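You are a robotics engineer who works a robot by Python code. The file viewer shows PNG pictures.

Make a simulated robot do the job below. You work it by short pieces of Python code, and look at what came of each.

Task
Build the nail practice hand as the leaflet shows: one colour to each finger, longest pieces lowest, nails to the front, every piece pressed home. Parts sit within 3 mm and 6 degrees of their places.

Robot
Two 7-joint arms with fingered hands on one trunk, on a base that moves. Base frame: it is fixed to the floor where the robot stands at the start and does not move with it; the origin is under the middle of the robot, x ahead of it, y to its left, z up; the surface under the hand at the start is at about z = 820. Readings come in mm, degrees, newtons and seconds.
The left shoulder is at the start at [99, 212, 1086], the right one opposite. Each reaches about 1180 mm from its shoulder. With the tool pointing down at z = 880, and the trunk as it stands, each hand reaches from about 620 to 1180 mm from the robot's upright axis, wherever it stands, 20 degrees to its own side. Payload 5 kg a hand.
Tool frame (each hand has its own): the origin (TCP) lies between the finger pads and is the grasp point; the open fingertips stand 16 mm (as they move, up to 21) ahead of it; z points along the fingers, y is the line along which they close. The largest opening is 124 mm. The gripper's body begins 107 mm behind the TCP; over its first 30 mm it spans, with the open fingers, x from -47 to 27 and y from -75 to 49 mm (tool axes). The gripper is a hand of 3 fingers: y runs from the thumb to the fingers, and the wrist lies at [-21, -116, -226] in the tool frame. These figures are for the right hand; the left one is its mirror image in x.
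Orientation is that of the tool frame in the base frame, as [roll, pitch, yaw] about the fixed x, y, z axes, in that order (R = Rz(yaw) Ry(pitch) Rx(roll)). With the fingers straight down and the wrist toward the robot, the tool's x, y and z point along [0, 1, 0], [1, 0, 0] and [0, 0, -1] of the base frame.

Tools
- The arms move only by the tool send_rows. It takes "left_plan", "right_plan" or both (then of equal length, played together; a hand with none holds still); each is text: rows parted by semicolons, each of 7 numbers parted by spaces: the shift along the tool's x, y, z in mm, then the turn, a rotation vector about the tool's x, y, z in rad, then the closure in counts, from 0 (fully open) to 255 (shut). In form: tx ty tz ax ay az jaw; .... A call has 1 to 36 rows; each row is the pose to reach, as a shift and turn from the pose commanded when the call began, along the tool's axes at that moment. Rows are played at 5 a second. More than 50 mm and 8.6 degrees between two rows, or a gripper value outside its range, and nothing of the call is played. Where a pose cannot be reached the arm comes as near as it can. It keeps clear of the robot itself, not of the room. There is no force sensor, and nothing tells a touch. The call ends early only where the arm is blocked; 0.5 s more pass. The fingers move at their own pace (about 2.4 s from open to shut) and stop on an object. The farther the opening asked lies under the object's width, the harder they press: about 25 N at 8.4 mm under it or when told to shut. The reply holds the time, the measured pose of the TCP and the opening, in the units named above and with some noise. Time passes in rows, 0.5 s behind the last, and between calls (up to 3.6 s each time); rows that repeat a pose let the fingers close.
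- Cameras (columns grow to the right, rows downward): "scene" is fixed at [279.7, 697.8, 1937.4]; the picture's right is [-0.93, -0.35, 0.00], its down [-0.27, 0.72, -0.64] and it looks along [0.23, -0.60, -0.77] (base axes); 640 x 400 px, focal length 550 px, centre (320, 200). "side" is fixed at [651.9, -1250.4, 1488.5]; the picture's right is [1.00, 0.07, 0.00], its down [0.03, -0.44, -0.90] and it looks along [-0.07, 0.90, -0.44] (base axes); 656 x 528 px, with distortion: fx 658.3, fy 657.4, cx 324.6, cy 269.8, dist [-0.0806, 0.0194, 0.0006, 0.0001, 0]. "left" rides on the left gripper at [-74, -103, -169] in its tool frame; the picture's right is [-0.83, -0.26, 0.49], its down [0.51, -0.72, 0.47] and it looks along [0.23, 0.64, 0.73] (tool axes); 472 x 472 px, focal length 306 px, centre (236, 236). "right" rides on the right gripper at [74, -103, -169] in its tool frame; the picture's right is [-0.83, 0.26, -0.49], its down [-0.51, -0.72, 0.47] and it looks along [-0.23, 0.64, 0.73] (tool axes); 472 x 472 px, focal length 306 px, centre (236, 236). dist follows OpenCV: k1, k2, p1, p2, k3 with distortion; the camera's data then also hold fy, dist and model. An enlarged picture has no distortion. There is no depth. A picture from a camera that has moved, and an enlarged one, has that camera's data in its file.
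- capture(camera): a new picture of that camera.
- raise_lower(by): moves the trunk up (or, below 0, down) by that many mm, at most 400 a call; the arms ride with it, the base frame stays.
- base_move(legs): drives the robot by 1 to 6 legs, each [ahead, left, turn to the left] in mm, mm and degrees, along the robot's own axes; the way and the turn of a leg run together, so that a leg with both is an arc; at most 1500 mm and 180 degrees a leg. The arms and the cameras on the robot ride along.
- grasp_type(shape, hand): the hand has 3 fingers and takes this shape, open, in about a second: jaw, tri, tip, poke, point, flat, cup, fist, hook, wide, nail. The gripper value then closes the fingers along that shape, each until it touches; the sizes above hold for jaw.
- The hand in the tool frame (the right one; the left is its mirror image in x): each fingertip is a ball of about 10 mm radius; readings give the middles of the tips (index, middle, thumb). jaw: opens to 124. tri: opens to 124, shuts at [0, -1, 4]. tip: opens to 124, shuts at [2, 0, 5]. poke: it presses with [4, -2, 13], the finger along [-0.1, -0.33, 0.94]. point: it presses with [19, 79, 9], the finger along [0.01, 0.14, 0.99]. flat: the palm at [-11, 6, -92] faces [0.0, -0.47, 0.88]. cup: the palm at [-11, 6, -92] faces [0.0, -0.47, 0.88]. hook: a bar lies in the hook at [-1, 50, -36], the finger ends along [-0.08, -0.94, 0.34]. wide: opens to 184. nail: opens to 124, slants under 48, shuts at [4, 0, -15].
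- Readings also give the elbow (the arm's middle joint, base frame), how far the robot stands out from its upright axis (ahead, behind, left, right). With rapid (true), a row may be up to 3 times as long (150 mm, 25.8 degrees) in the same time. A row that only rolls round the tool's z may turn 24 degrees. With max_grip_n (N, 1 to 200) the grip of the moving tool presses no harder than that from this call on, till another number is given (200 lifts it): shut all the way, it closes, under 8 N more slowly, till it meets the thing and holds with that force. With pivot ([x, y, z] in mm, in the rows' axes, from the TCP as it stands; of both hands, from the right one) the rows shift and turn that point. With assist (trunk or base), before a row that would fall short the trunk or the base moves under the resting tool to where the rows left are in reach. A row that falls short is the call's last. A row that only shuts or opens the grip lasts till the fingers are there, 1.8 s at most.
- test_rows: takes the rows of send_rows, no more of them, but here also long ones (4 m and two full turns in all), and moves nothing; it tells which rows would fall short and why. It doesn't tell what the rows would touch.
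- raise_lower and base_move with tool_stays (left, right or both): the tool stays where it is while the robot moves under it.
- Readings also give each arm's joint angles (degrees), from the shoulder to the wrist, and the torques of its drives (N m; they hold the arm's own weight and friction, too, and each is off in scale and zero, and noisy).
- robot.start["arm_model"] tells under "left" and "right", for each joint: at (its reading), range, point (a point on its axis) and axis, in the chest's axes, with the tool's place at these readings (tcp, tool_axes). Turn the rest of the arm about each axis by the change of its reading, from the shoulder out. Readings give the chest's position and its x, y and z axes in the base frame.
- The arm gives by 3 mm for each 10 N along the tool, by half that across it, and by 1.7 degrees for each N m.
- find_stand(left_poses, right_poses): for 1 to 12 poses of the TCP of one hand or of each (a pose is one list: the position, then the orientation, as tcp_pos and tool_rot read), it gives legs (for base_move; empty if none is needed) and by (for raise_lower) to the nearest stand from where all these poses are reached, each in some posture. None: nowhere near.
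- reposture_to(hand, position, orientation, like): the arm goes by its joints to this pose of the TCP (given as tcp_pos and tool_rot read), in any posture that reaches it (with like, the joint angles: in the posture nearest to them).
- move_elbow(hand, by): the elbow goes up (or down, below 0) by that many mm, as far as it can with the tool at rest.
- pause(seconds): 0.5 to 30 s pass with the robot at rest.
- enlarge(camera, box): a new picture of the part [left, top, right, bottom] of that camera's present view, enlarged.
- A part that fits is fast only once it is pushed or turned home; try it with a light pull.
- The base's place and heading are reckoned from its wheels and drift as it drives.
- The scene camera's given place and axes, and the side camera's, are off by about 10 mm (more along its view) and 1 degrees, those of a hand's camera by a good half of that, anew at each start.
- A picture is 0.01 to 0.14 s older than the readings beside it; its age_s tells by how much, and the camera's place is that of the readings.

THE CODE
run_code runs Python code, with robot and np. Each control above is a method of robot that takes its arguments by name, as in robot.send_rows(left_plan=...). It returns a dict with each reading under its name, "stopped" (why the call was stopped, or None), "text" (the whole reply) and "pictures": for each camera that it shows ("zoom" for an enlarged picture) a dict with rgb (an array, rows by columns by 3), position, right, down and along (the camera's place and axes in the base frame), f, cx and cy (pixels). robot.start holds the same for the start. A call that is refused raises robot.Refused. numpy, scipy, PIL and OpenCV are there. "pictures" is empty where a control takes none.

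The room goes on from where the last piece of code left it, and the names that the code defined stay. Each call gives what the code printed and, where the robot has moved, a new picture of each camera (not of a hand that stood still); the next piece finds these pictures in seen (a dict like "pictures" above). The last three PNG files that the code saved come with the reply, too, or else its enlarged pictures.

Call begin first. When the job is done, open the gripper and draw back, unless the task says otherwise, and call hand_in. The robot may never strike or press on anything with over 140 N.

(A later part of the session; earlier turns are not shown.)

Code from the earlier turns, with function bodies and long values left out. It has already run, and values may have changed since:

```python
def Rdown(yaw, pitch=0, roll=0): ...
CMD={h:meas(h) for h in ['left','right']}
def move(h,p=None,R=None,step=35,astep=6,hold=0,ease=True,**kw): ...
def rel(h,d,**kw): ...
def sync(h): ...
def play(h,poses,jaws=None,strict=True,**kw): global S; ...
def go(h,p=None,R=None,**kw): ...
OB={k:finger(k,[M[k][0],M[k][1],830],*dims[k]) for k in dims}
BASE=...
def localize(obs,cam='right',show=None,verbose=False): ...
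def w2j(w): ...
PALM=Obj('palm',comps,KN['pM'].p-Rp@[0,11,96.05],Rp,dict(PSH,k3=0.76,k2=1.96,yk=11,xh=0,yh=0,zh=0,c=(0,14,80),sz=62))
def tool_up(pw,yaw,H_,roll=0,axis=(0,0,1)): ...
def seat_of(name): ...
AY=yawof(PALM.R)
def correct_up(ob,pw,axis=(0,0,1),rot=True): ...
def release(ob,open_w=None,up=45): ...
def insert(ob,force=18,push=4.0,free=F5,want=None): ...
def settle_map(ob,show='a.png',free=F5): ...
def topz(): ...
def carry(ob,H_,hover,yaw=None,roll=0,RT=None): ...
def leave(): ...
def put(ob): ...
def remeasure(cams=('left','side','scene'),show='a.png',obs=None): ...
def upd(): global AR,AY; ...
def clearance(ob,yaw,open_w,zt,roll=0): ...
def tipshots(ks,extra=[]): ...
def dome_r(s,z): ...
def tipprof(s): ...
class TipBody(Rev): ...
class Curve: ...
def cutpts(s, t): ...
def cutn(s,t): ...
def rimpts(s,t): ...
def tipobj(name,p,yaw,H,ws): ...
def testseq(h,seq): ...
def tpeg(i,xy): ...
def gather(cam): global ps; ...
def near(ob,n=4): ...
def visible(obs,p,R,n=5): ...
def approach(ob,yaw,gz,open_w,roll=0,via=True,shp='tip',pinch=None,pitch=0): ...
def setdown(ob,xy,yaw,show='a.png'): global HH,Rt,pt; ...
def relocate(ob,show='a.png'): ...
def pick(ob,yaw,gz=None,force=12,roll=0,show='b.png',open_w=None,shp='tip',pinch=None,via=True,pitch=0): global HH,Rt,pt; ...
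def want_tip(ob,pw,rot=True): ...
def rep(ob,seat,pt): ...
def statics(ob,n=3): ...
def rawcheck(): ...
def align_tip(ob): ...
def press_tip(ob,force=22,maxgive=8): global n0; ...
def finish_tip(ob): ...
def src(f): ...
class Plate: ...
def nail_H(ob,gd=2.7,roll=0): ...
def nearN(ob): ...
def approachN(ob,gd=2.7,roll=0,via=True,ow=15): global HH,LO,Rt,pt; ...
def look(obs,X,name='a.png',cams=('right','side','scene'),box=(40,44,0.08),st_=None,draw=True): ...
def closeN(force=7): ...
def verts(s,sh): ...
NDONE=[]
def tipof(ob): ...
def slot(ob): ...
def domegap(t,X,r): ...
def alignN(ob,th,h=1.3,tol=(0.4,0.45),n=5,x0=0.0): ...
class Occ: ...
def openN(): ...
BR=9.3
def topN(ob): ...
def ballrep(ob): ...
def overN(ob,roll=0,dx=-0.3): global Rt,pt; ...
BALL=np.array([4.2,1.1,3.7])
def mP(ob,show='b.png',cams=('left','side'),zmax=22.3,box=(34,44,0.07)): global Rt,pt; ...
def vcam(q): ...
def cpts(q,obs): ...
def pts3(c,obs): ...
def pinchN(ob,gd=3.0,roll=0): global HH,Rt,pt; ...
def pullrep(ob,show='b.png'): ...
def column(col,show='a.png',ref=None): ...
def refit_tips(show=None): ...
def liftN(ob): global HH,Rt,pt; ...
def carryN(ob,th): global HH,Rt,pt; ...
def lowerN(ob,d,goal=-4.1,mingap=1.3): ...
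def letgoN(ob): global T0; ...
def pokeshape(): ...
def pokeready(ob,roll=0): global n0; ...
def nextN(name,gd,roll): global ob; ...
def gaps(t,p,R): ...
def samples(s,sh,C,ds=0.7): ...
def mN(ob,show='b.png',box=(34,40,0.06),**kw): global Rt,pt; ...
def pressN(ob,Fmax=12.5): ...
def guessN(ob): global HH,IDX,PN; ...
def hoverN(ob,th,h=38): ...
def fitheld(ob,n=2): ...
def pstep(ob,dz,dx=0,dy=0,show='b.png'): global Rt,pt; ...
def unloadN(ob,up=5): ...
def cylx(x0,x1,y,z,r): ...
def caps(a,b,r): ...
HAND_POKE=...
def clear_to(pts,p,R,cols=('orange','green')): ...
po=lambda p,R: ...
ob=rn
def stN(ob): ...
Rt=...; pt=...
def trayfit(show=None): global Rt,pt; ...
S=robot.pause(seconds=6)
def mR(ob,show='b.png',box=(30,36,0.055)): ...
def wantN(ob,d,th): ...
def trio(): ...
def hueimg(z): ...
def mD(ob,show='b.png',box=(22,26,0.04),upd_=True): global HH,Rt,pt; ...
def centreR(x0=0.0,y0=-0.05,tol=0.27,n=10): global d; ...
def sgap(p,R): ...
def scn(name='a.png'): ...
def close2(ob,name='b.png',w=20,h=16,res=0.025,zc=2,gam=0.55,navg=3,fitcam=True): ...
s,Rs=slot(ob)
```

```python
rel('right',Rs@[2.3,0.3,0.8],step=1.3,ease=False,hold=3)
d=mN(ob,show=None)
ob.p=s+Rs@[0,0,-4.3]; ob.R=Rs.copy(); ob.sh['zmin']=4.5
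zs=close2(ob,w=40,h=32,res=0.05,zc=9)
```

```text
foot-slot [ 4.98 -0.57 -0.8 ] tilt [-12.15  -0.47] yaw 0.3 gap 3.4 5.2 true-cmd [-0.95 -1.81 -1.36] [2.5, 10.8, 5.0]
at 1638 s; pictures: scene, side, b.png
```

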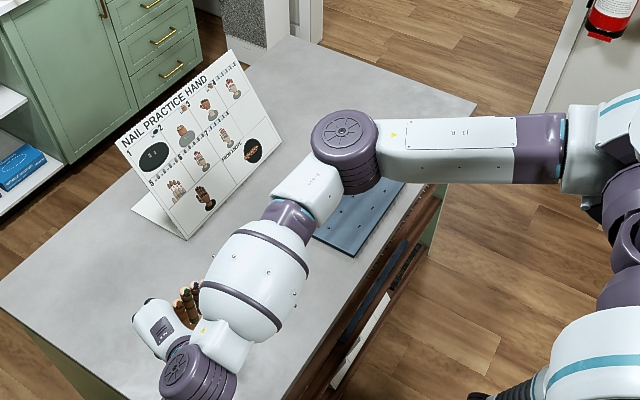

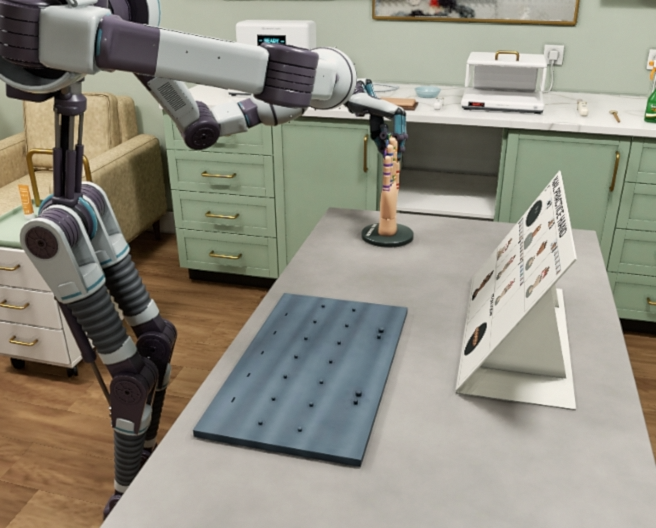

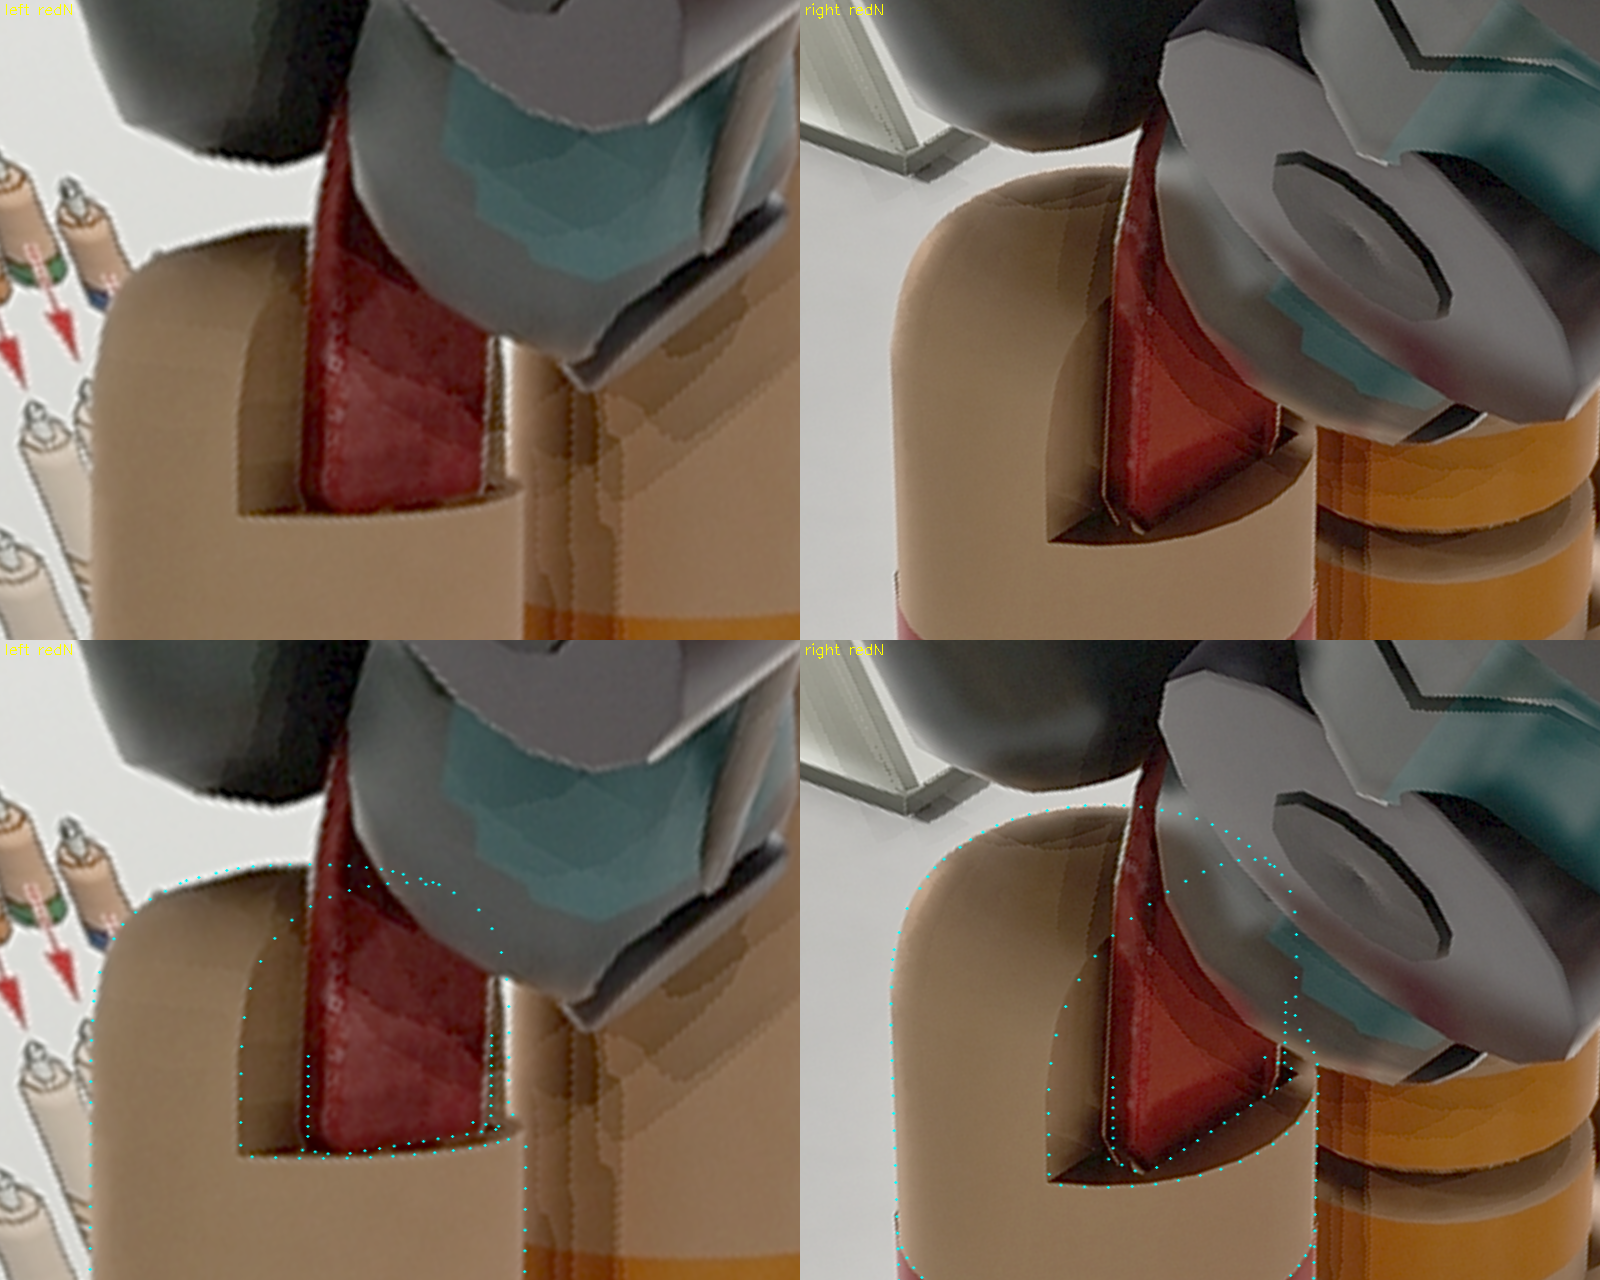

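```python
rel('right',[0,0,-1.5],step=1.6,ease=False,hold=3)
d=mN(ob,show=None)
ob.p=s+Rs@[0,0,-4.3]; ob.R=Rs.copy(); ob.sh['zmin']=4.5
zs=close2(ob,w=40,h=32,res=0.05,zc=9)
```

```text
foot-slot [ 4.85 -0.62 -1.83] tilt [-12.2   -0.46] yaw 0.2 gap 2.4 4.2 true-cmd [-1.11 -1.81 -0.9 ] [2.8, 9.9, 3.7]
at 1639 s; pictures: scene, side, b.png
```

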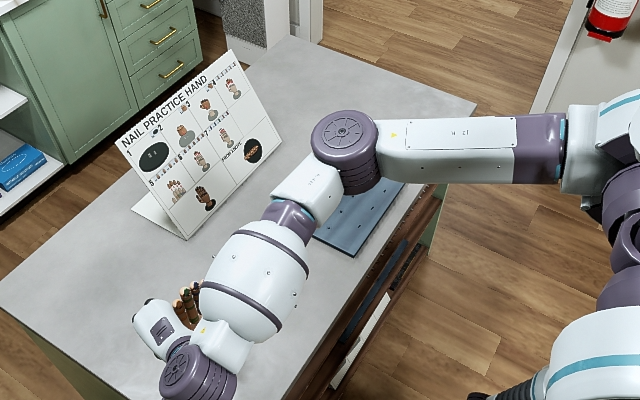

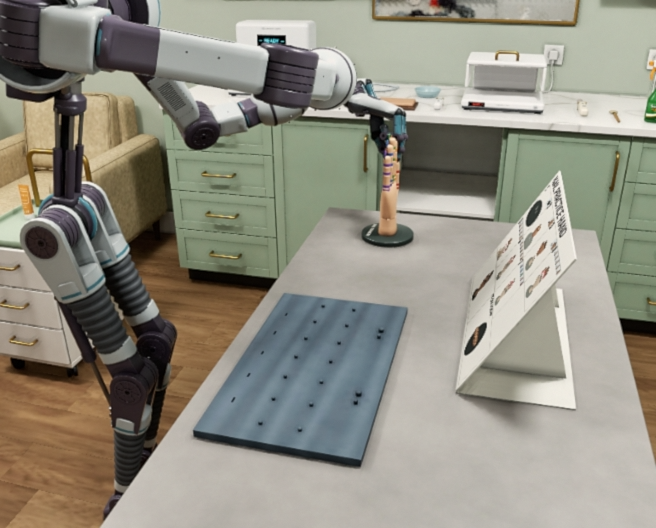

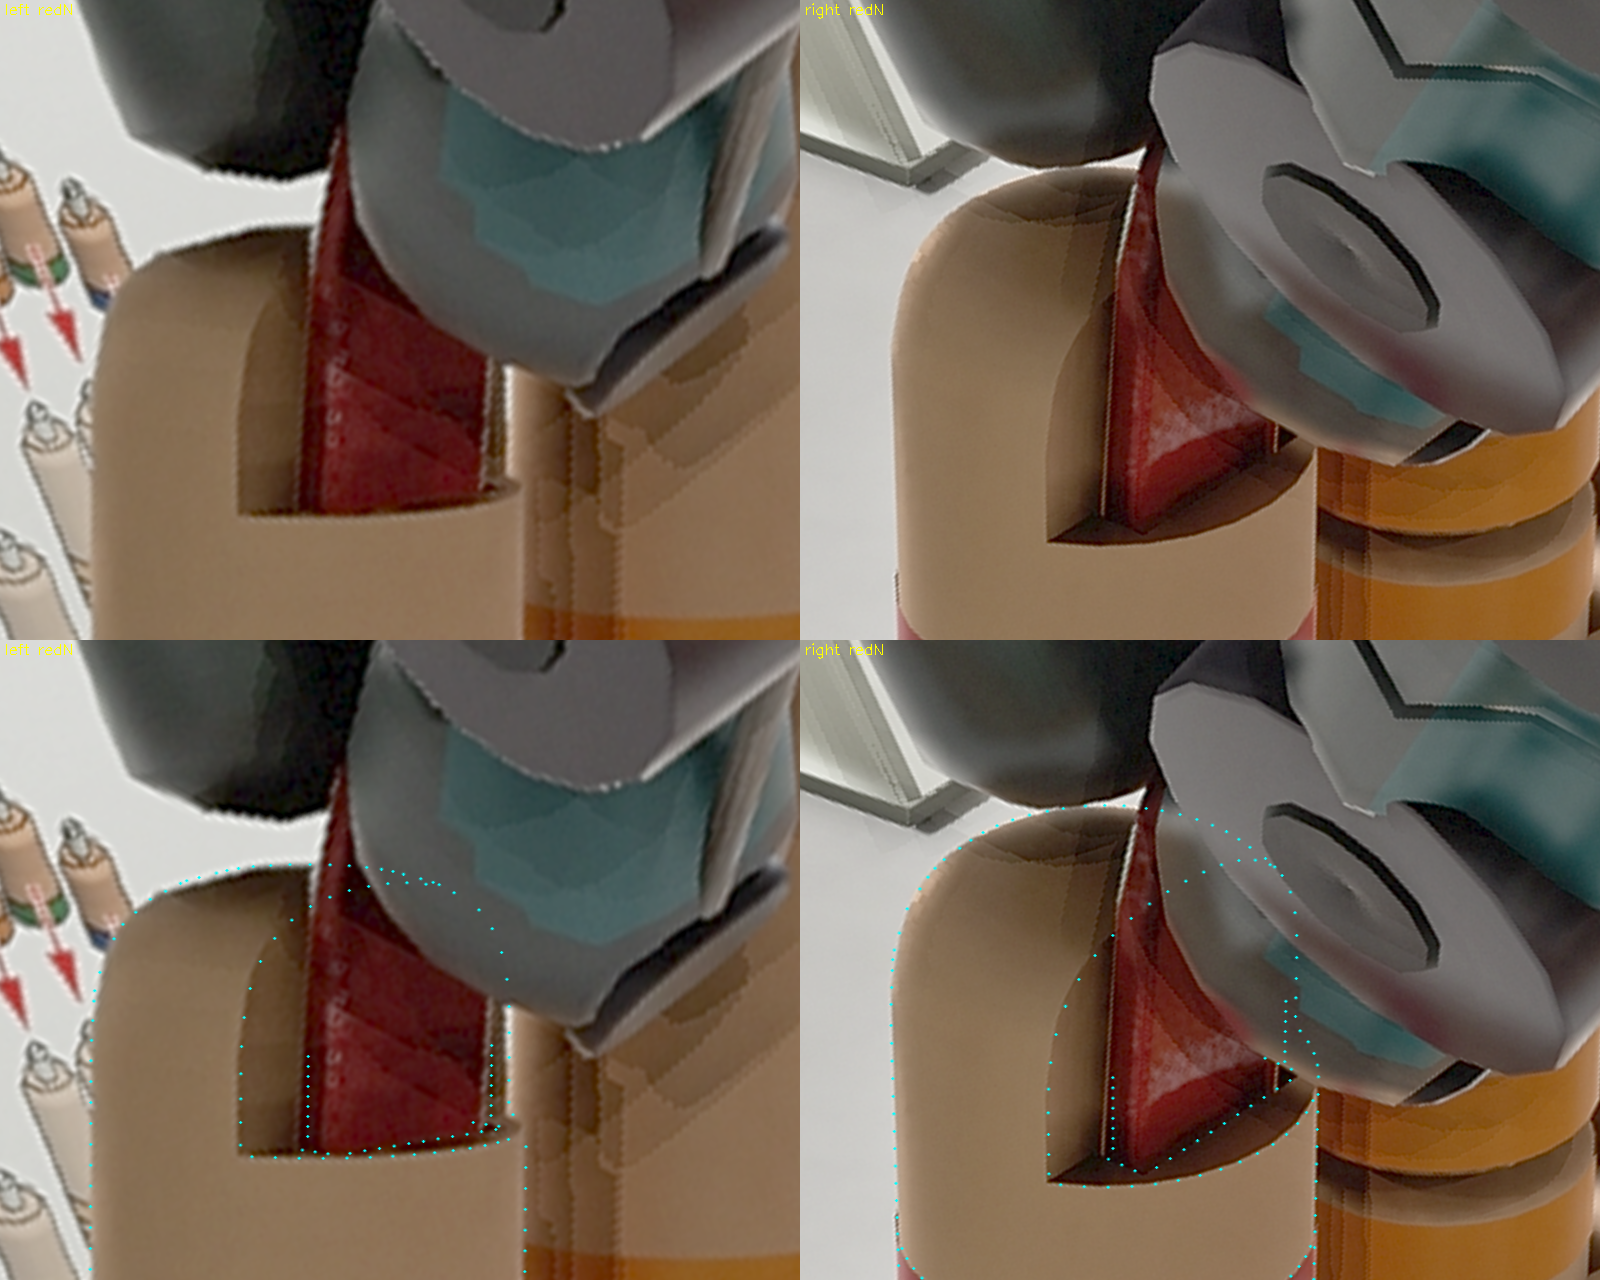

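```python
play('right',[CMD['right']]*5,[w2j(w) for w in(4,7.5,7.5,7.5,7.5)])
print(S['right_grip_width'],S['right_fingertips'])
d=mN(ob,show=None)
ob.p=s+Rs@[0,0,-4.3]; ob.R=Rs.copy(); ob.sh['zmin']=4.5; ob.sh.pop('zmax',None)
zs=close2(ob,w=40,h=32,res=0.05,zc=11)
```

```text
7.2 [[2.9, 13.5, 4.3], [-13.5, -3.9, -60.2], [-0.1, -13.0, 2.6]]
  foot-slot [ 4.92 -0.63 -1.79] tilt [-12.19  -0.46] yaw 0.3 gap 2.4 4.2 true-cmd [-1.04 -1.84 -0.86] [2.9, 13.5, 4.3]
at 1641 s; pictures: scene, side, b.png
```

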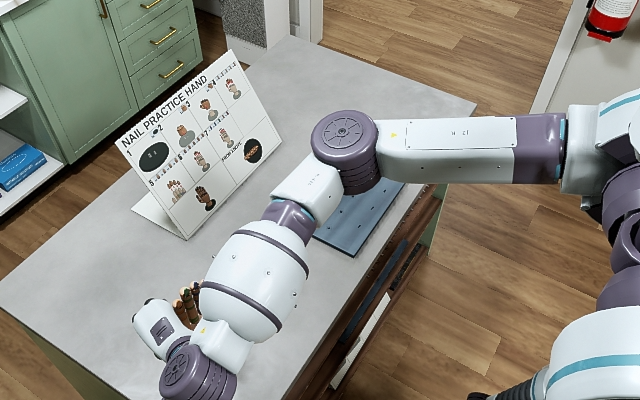

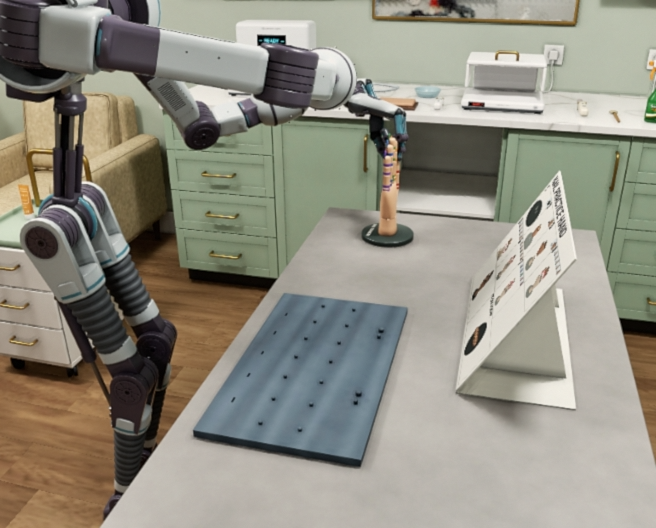

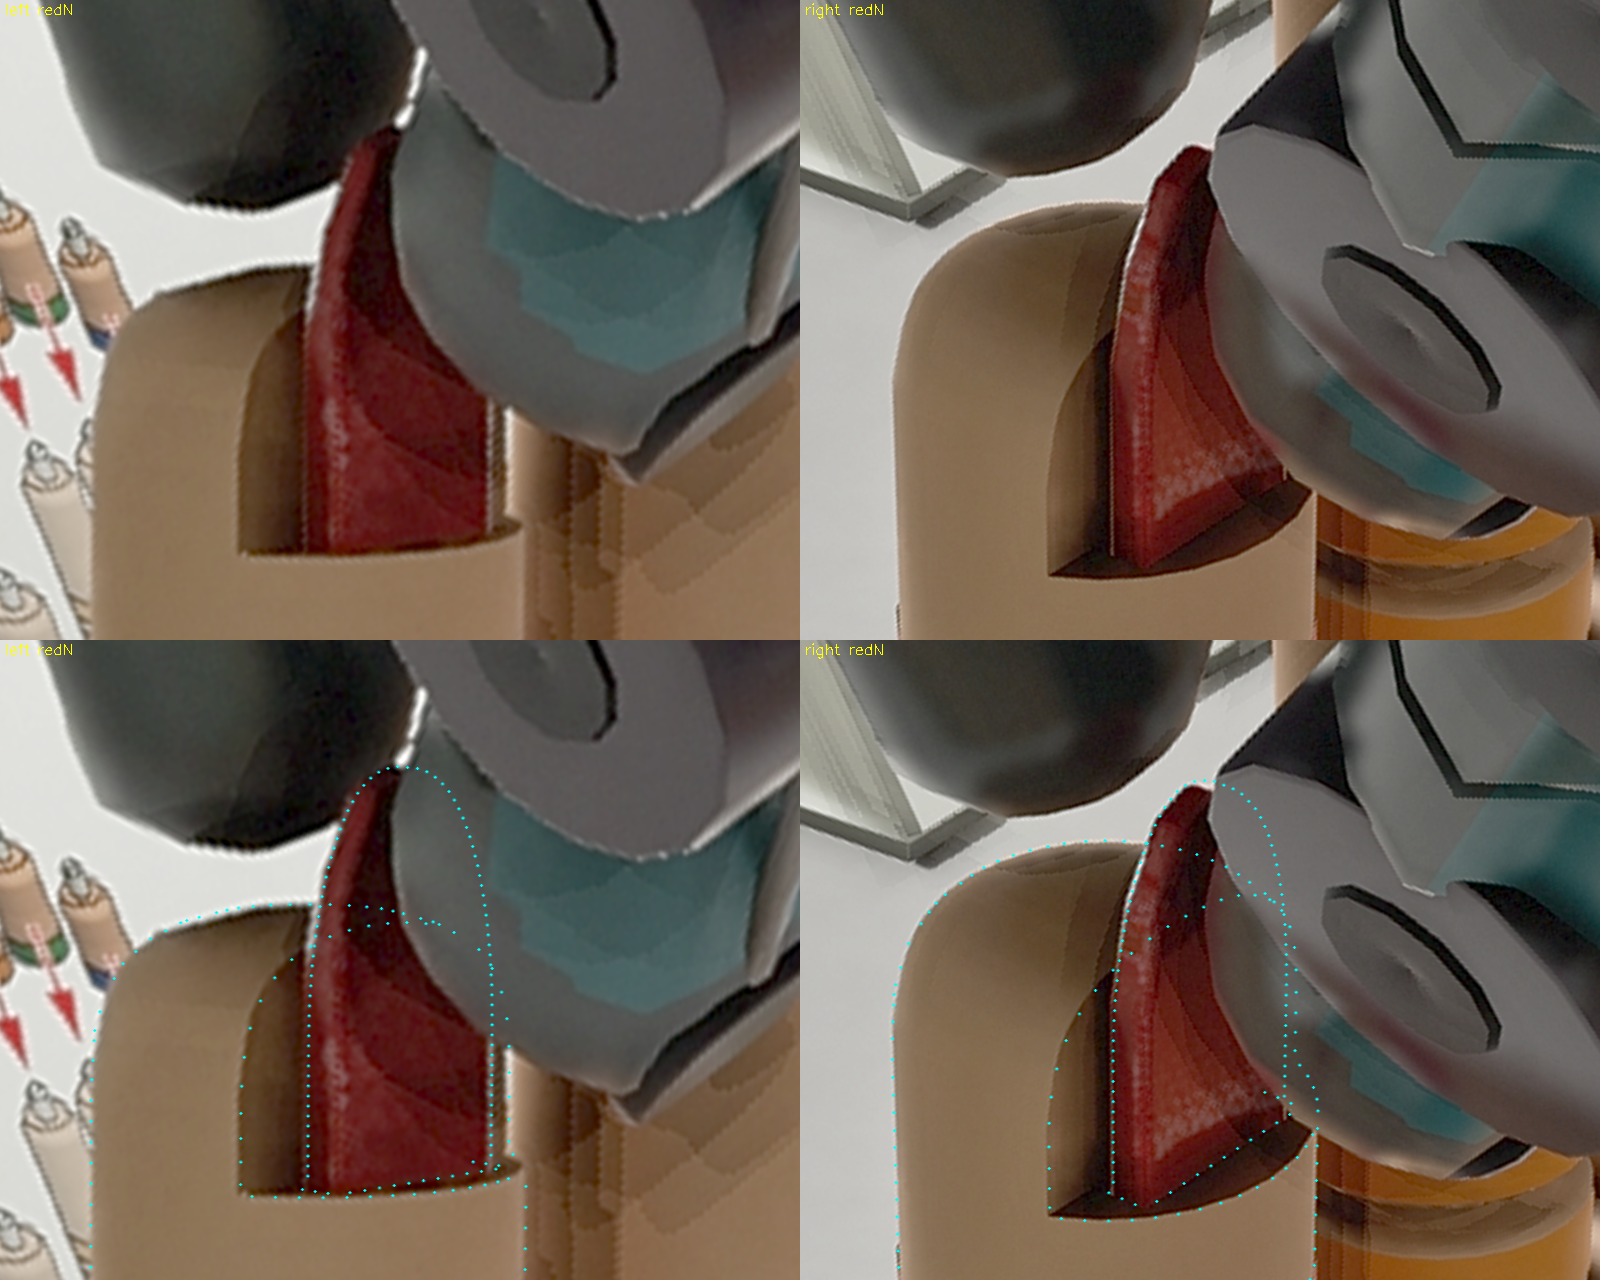

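```python
p0=CMD['right'][0].copy(); R0=CMD['right'][1]
ps=[(p0+Rs@np.array(v,float),R0) for v in([-0.4,0.5,2],[-0.9,1.2,4.5],[-1.4,2.2,8],[-2,3.5,12],[-2.5,5.5,18],[-3,8,25],[-3,10,32],[-3,10,32],[-3,10,32])]
play('right',ps); sync('right')
ob.comps[0].cls='red'; T0=tipof(ob).copy()
d=mP(ob,zmax=None,cams=('left','right'),show=None); d=mP(ob,zmax=None,cams=('left','right'),show='a.png')
```

```text
foot-slot [-0.02  0.42 -4.25] tilt in tip [-1.17 -0.09] yaw 0.6 | tip tilt [ 0.16 -0.54] tip moved [ 0.26 -0.15 -0.04] ball depth 18.5 [('le', 56, 61), ('ri', 0, 0)]
  foot-slot [-0.06  0.47 -4.21] tilt in tip [-1.25 -0.03] yaw 0.6 | tip tilt [ 0.13 -0.57] tip moved [ 0.32 -0.2  -0.06] ball depth 18.5 [('le', 59, 62), ('ri', 0, 0)]
at 1643 s; pictures: scene, right, side, a.png
```

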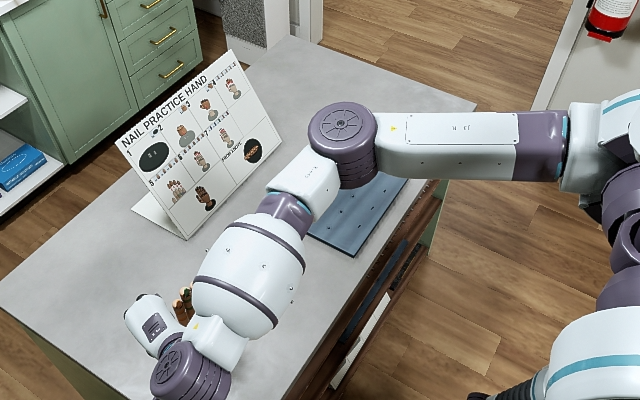

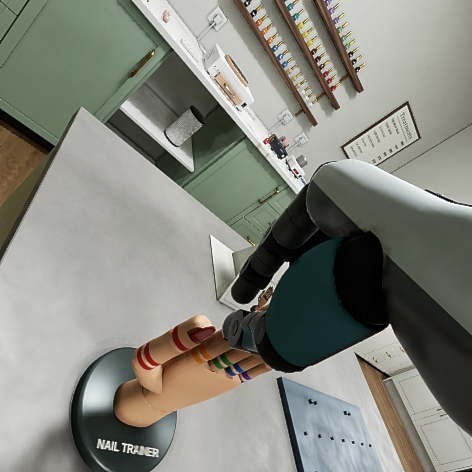

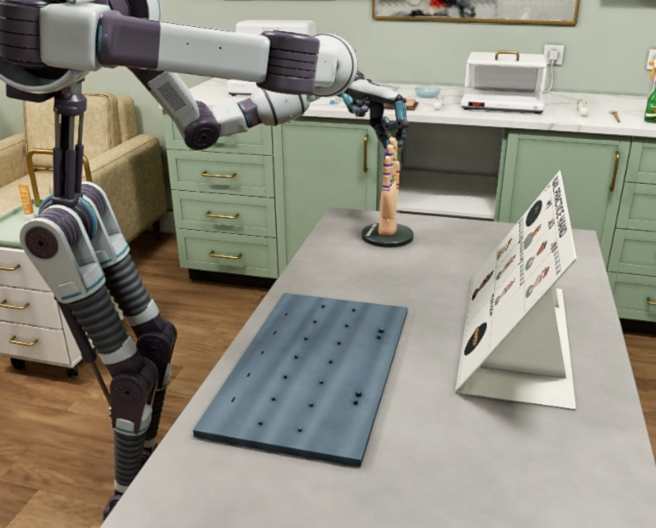

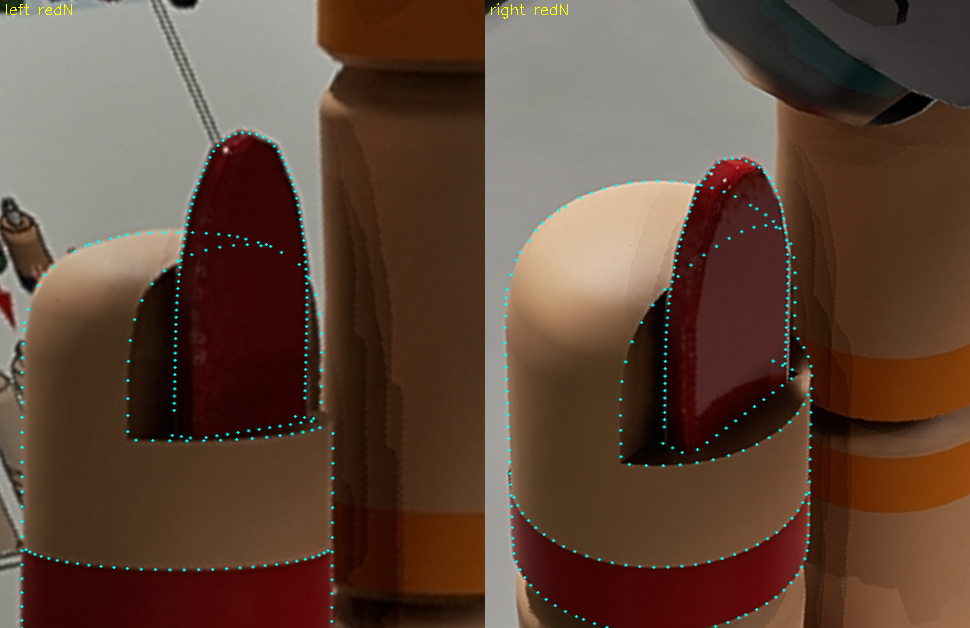

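```python
p=CMD['right'][0].copy(); move('right',[p[0],p[1]+5,1165],step=15,hold=1)
s,Rs=slot(ob)
for roll in(-15,-20,-22,-25,-28):
    R=Rdown(AY,0,roll); print(roll,[clear_to(HAND_POKE,topN(ob)+Rs@[-0.6,0,BR+h]-R@BALL,R) for h in(-1,25,50,75)])
print(Rdown(AY,0,-23), CMD['right'])
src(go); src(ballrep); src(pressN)
print(BALL,BR)
```

```text
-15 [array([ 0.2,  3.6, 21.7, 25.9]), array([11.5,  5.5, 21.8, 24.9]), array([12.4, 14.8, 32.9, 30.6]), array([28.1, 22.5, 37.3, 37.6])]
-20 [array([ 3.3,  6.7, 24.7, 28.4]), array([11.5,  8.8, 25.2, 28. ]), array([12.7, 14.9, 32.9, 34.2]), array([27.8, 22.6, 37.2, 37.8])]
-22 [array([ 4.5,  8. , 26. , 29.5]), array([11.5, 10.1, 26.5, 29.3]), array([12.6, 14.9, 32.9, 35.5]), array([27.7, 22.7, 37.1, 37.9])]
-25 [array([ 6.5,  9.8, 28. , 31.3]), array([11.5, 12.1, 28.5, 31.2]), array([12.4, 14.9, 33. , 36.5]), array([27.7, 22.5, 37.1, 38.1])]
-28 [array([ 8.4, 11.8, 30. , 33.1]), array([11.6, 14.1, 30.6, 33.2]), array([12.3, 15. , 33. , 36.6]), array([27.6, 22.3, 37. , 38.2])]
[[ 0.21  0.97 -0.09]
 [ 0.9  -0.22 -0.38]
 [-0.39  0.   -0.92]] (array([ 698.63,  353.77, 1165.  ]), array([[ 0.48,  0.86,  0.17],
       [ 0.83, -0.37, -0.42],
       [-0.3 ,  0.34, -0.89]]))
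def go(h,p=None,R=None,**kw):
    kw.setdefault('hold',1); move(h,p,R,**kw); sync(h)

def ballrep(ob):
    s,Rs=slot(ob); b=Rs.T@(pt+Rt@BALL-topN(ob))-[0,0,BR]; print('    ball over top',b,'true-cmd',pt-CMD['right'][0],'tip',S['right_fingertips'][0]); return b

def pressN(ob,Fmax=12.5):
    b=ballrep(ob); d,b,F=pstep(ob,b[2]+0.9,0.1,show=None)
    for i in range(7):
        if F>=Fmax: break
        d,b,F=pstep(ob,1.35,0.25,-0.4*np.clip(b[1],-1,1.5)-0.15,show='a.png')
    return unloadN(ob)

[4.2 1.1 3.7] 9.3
at 1645 s; pictures: scene, right, side
```

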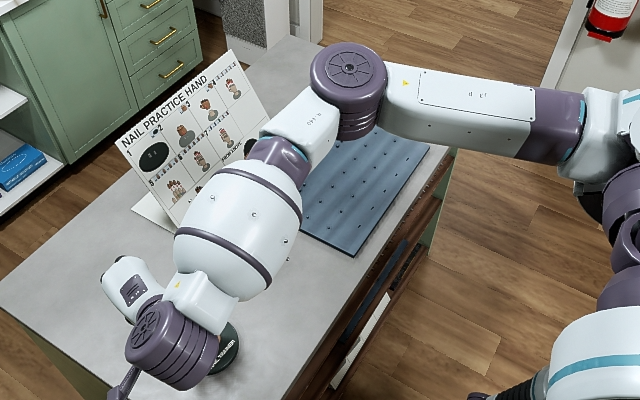

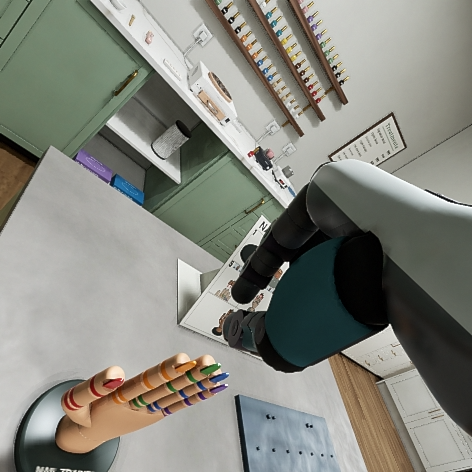

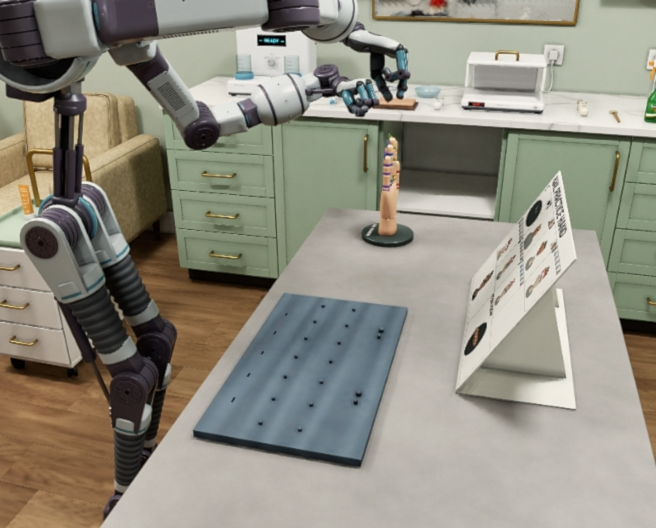

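```python
R=Rdown(AY,0,-23); top=topN(ob)+Rs@[-0.6,0,BR]-R@BALL
go('right',[top[0],top[1]+3,1165],R,step=15,hold=1)
pokeshape()
go('right',[top[0],top[1]+1.5,top[2]+70],R,step=20,hold=1)
overN(ob,roll=-23,dx=-0.6)
n0=(pt-CMD['right'][0])[2]; print(n0, clear_to(HAND_POKE,pt,Rt))
ST=[PALM,BASE,OB['orange1'],OB['orange2']]
look([ob,tipof(ob)],slot(ob)[0]+[0,0,18],'a.png',cams=('left','right'),st_=ST,box=(44,50,0.07))
```

```text
[[  4.1   2.    4.2]
 [-13.5  -3.9 -56.8]
 [  9.2  -4.  -49.4]]
    ball over top [ 0.19 -0.91  5.7 ] true-cmd [-0.97 -2.26 -0.1 ] tip [3.7, 0.8, 3.3]
    ball over top [-0.85  0.76  0.63] true-cmd [-1.03 -1.46 -0.96] tip [3.7, 0.8, 3.3]
    ball over top [-0.05 -0.45  1.6 ] true-cmd [-0.61 -2.04 -0.87] tip [3.7, 0.8, 3.3]
    ball over top [-1.5   0.58  1.76] true-cmd [-1.33 -1.26 -0.6 ] tip [3.7, 0.8, 3.3]
    ball over top [ 0.24 -0.02  1.7 ] true-cmd [-0.53 -1.49 -0.4 ] tip [3.7, 0.8, 3.3]
-0.39754816660138204 [ 4.9  8.3 26.4 29.5]
at 1664 s; pictures: scene, right, side, a.png
```

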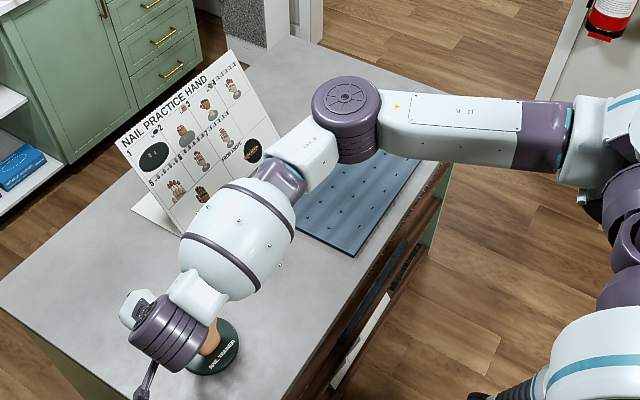

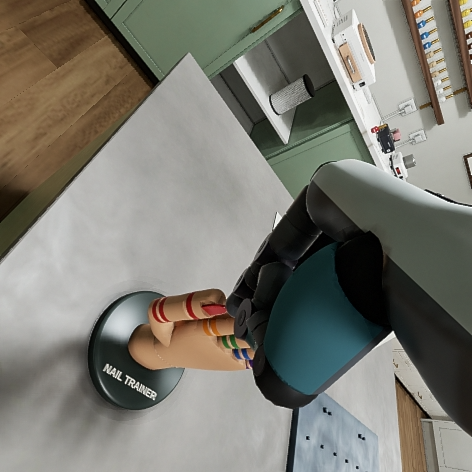

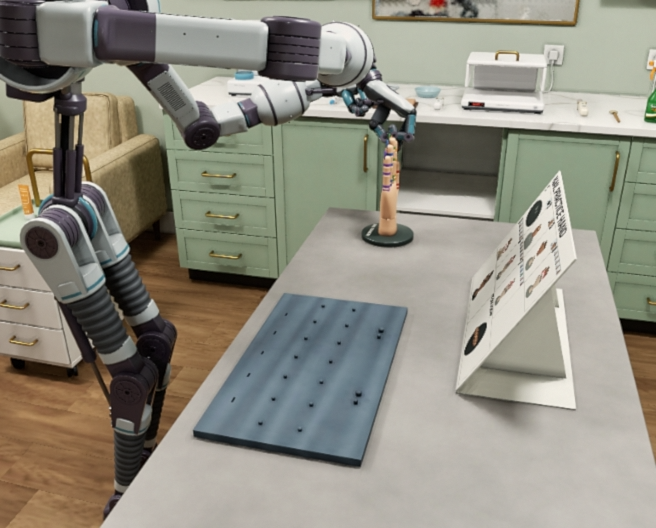

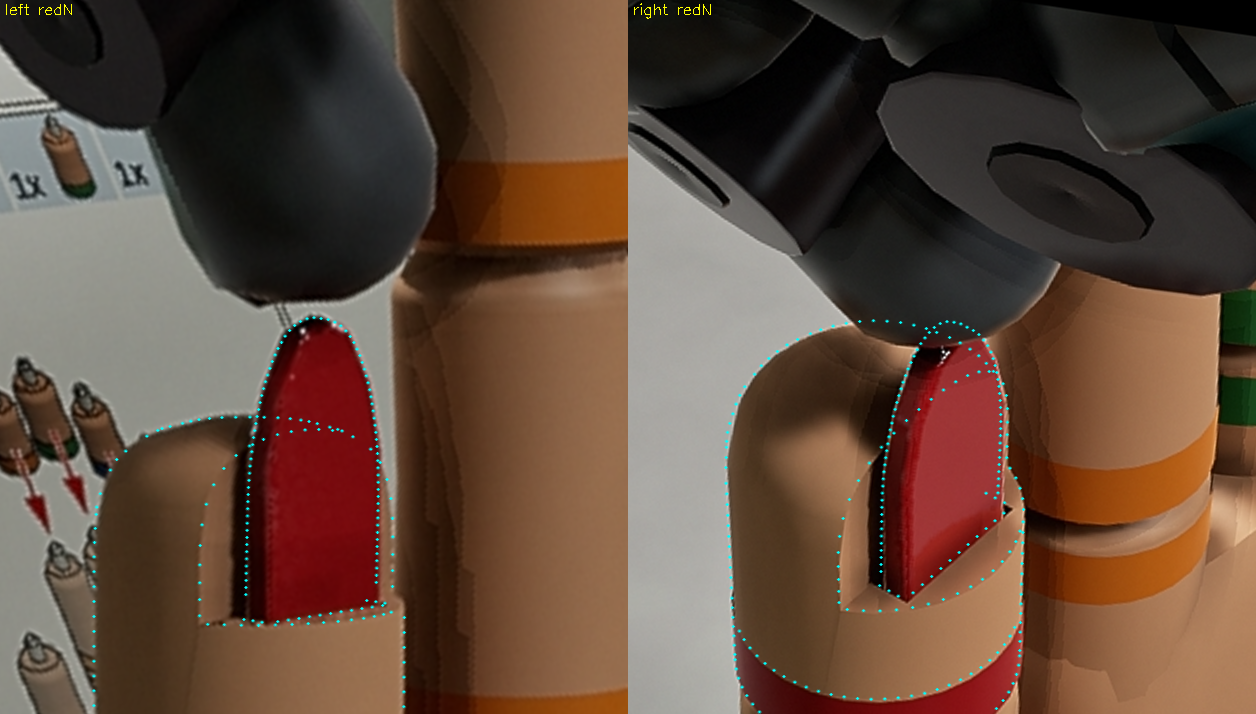

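```python
print(BASE.sh)
n0=-0.65
_,b,F=pstep(ob,2.5,-0.3,0,show=None)
for i in range(6):
    if F>=8: break
    _,b,F=pstep(ob,1.35,float(np.clip(-0.4*(b[0]+0.4),-0.5,0.5)),-0.4*np.clip(b[1],-1,1.5),show=None)
look([ob,tipof(ob)],slot(ob)[0]+[0,0,18],'a.png',cams=('left','right'),st_=ST,box=(44,50,0.07))
```

```text
{'Rd': np.float64(65.71889014773893), 'T': 12, 'cd': np.float64(3.294253995495469), 'rb': 4.92, 'rs': 3.45, 'hp': np.float64(12.620880656282356), 'ch': 1.4, 'yb': 11, 'ys': -12, 'c': (0, 0, 0), 'sz': 72}
    ball over top [-0.29 -0.43 -0.29] true-cmd [-0.85 -1.81  0.1 ] tip [3.7, 0.8, 3.3]
      3 N
    ball over top [-0.07 -0.74 -0.92] true-cmd [-0.72 -2.35  0.82] tip [3.7, 0.8, 3.3]
      5 N
    ball over top [-0.23  1.3  -2.59] true-cmd [-0.28 -0.62  0.53] tip [4.7, 1.4, 4.1]
      4 N
    ball over top [-0.04 -0.26 -4.82] true-cmd [-0.32 -1.65 -0.37] tip [4.4, 0.7, 4.1]
      1 N
    ball over top [-0.38 -0.27 -5.37] true-cmd [-0.54 -1.71  0.43] tip [4.8, 1.0, 4.1]
      4 N
    ball over top [-0.65 -0.03 -5.78] true-cmd [-0.75 -1.51  1.37] tip [4.7, 1.9, 3.5]
      7 N
    ball over top [-0.87  0.42 -6.97] true-cmd [-0.95 -0.99  1.54] tip [4.2, 2.5, 4.4]
      7 N
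at 1671 s; pictures: scene, right, side, a.png
```

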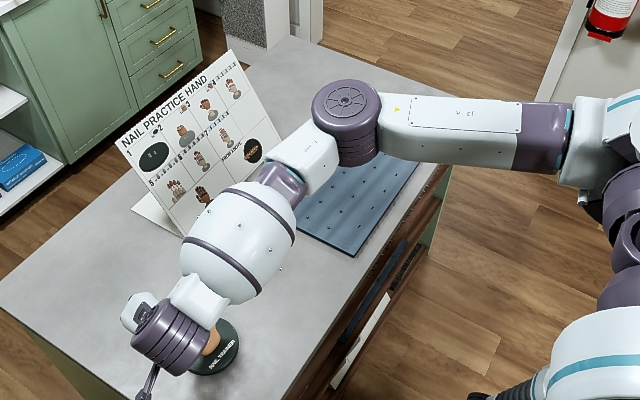

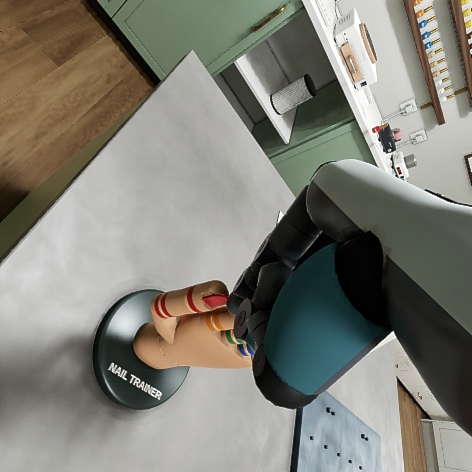

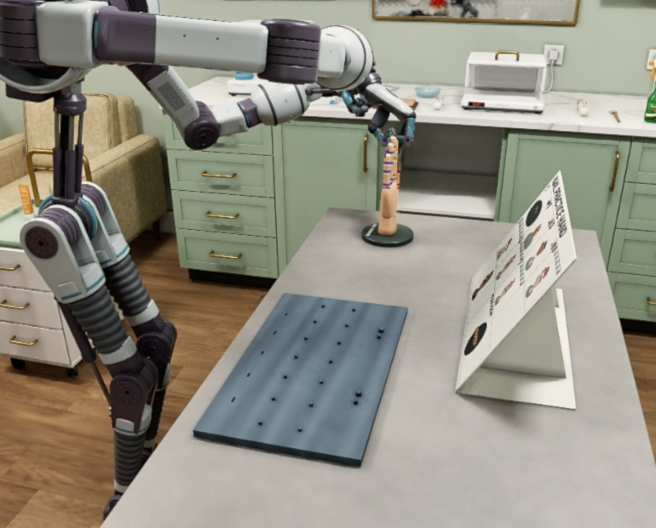

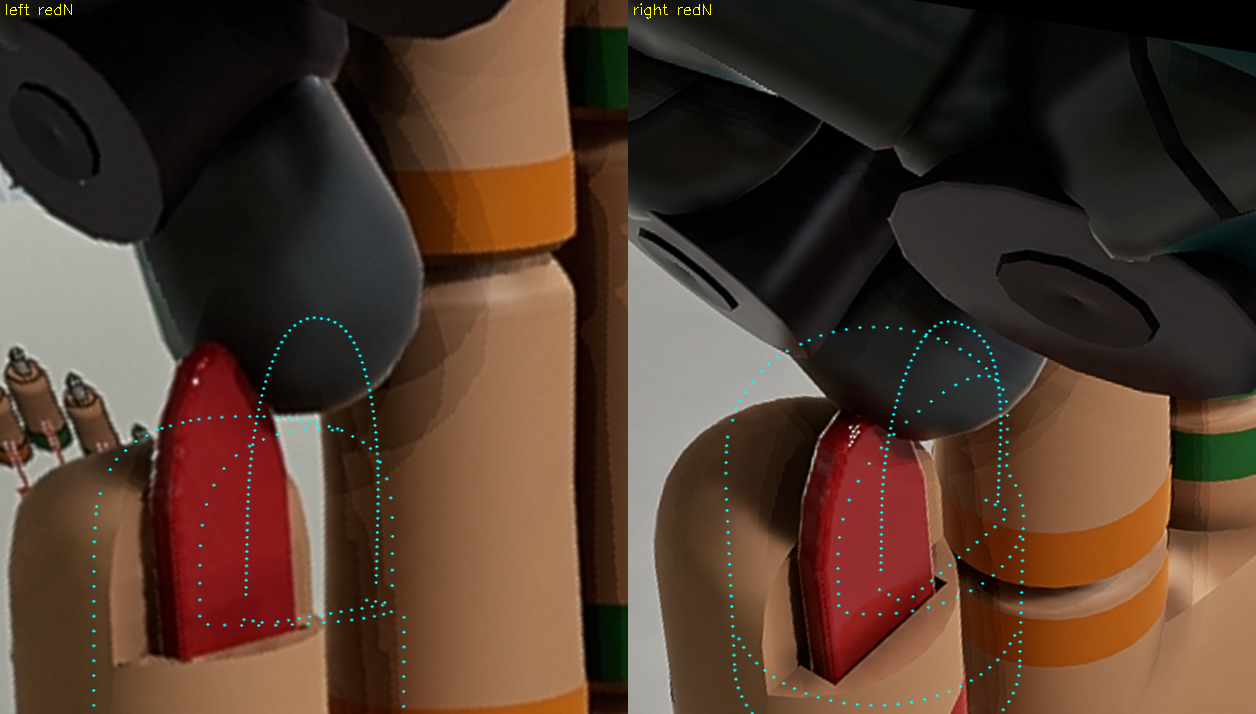

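```python
p0=CMD['right'][0].copy(); R0=CMD['right'][1]
ps=[]
for k in range(1,11): ps+=[(p0+[0,0,1.1*k],R0)]*2
play('right',ps); robot.pause(seconds=1.0)
look([ob,tipof(ob)],slot(ob)[0]+[0,0,18],'a.png',cams=('left','right'),st_=ST,box=(44,50,0.07))
```

```text
at 1676 s; pictures: scene, right, side, a.png
```

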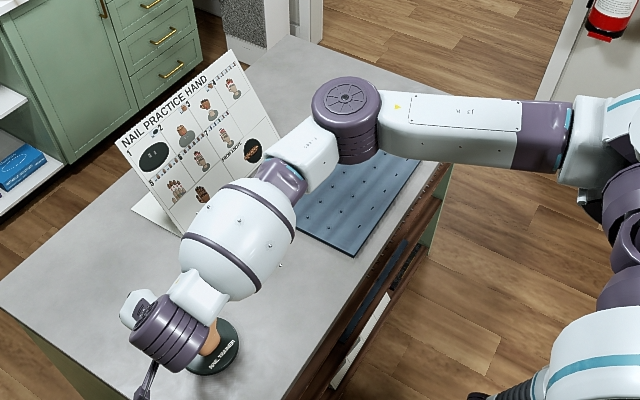

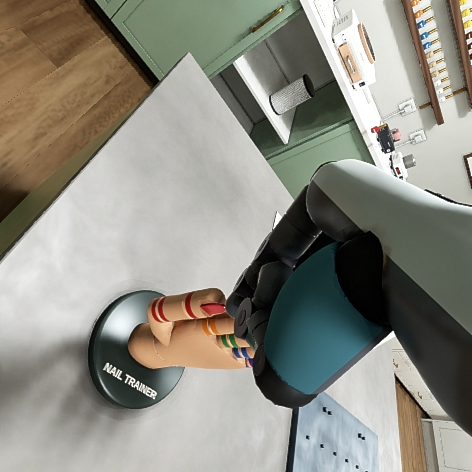

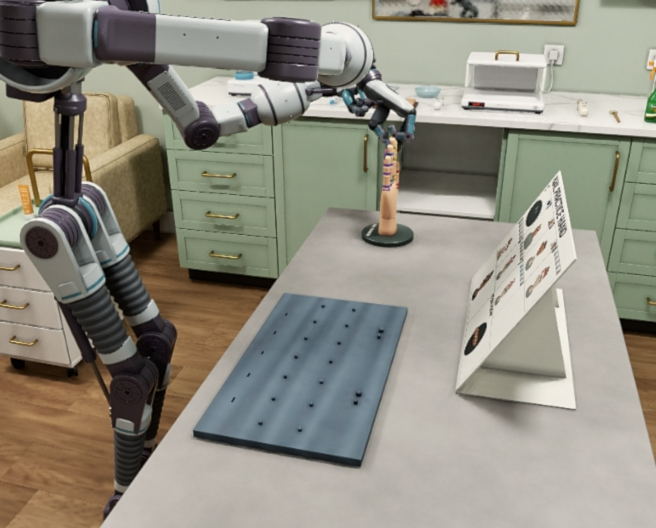

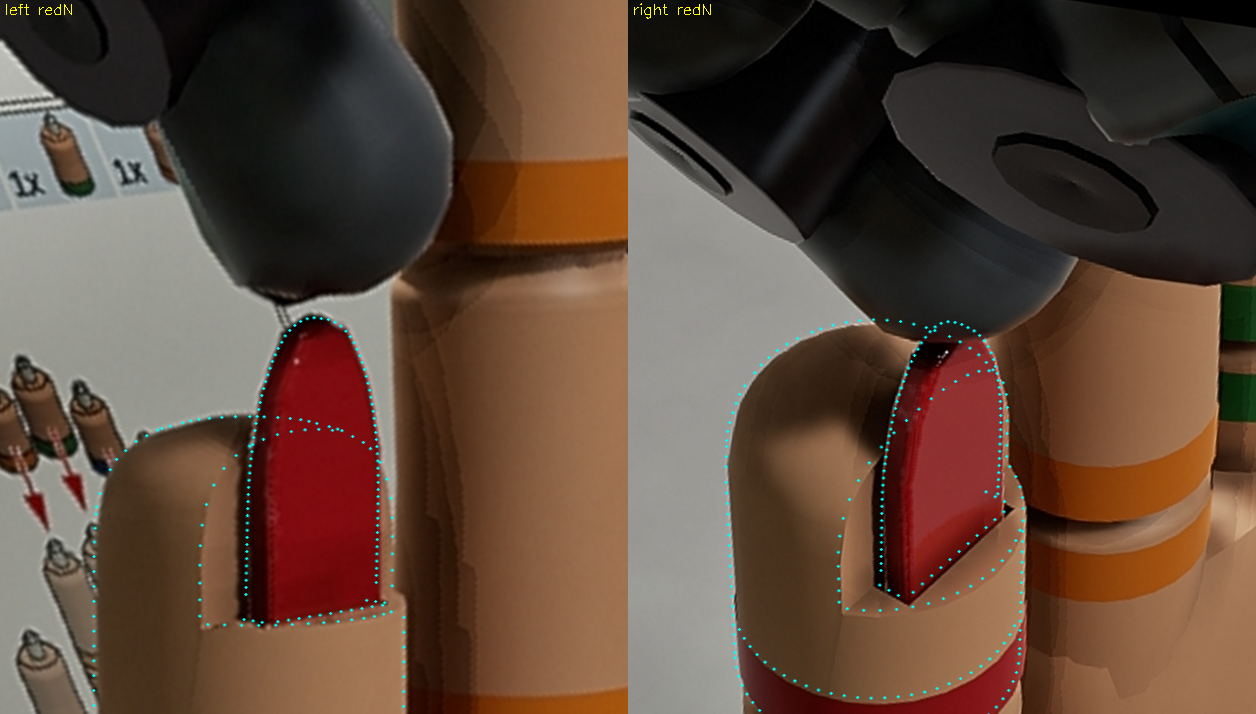

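```python
rel('right',[0,2,25],step=8,hold=3); sync('right')
pt,Rt=localize(stN(ob)); ballrep(ob)
for i in range(2): d=mP(ob,zmax=None,cams=('left','right'),show='a.png' if i else None)
zs=close2(ob,w=30,h=32,res=0.05,zc=9)
print(NDONE)
```

```text
ball over top [-0.45  1.8  26.43] true-cmd [-0.31 -2.23 -0.91] tip [5.3, 0.5, 3.2]
  foot-slot [ 0.13 -0.05 -4.06] tilt in tip [-0.43 -0.25] yaw 1.0 | tip tilt [0.09 0.57] tip moved [-0.22 -0.11 -0.01] ball depth 22.2 [('le', 61, 67), ('ri', 48, 54)]
  foot-slot [ 0.06 -0.04 -4.05] tilt in tip [-0.47  0.2 ] yaw 1.2 | tip tilt [0.06 0.6 ] tip moved [-0.22 -0.11  0.01] ball depth 22.2 [('le', 64, 66), ('ri', 44, 55)]
[<Obj object at 0x7fa1957e3380>, <Obj object at 0x7fa1957e32a0>, <Obj object at 0x7fa1957e31c0>, <Obj object at 0x7fa1957e3150>]
at 1678 s; pictures: scene, right, side, a.png, b.png
```

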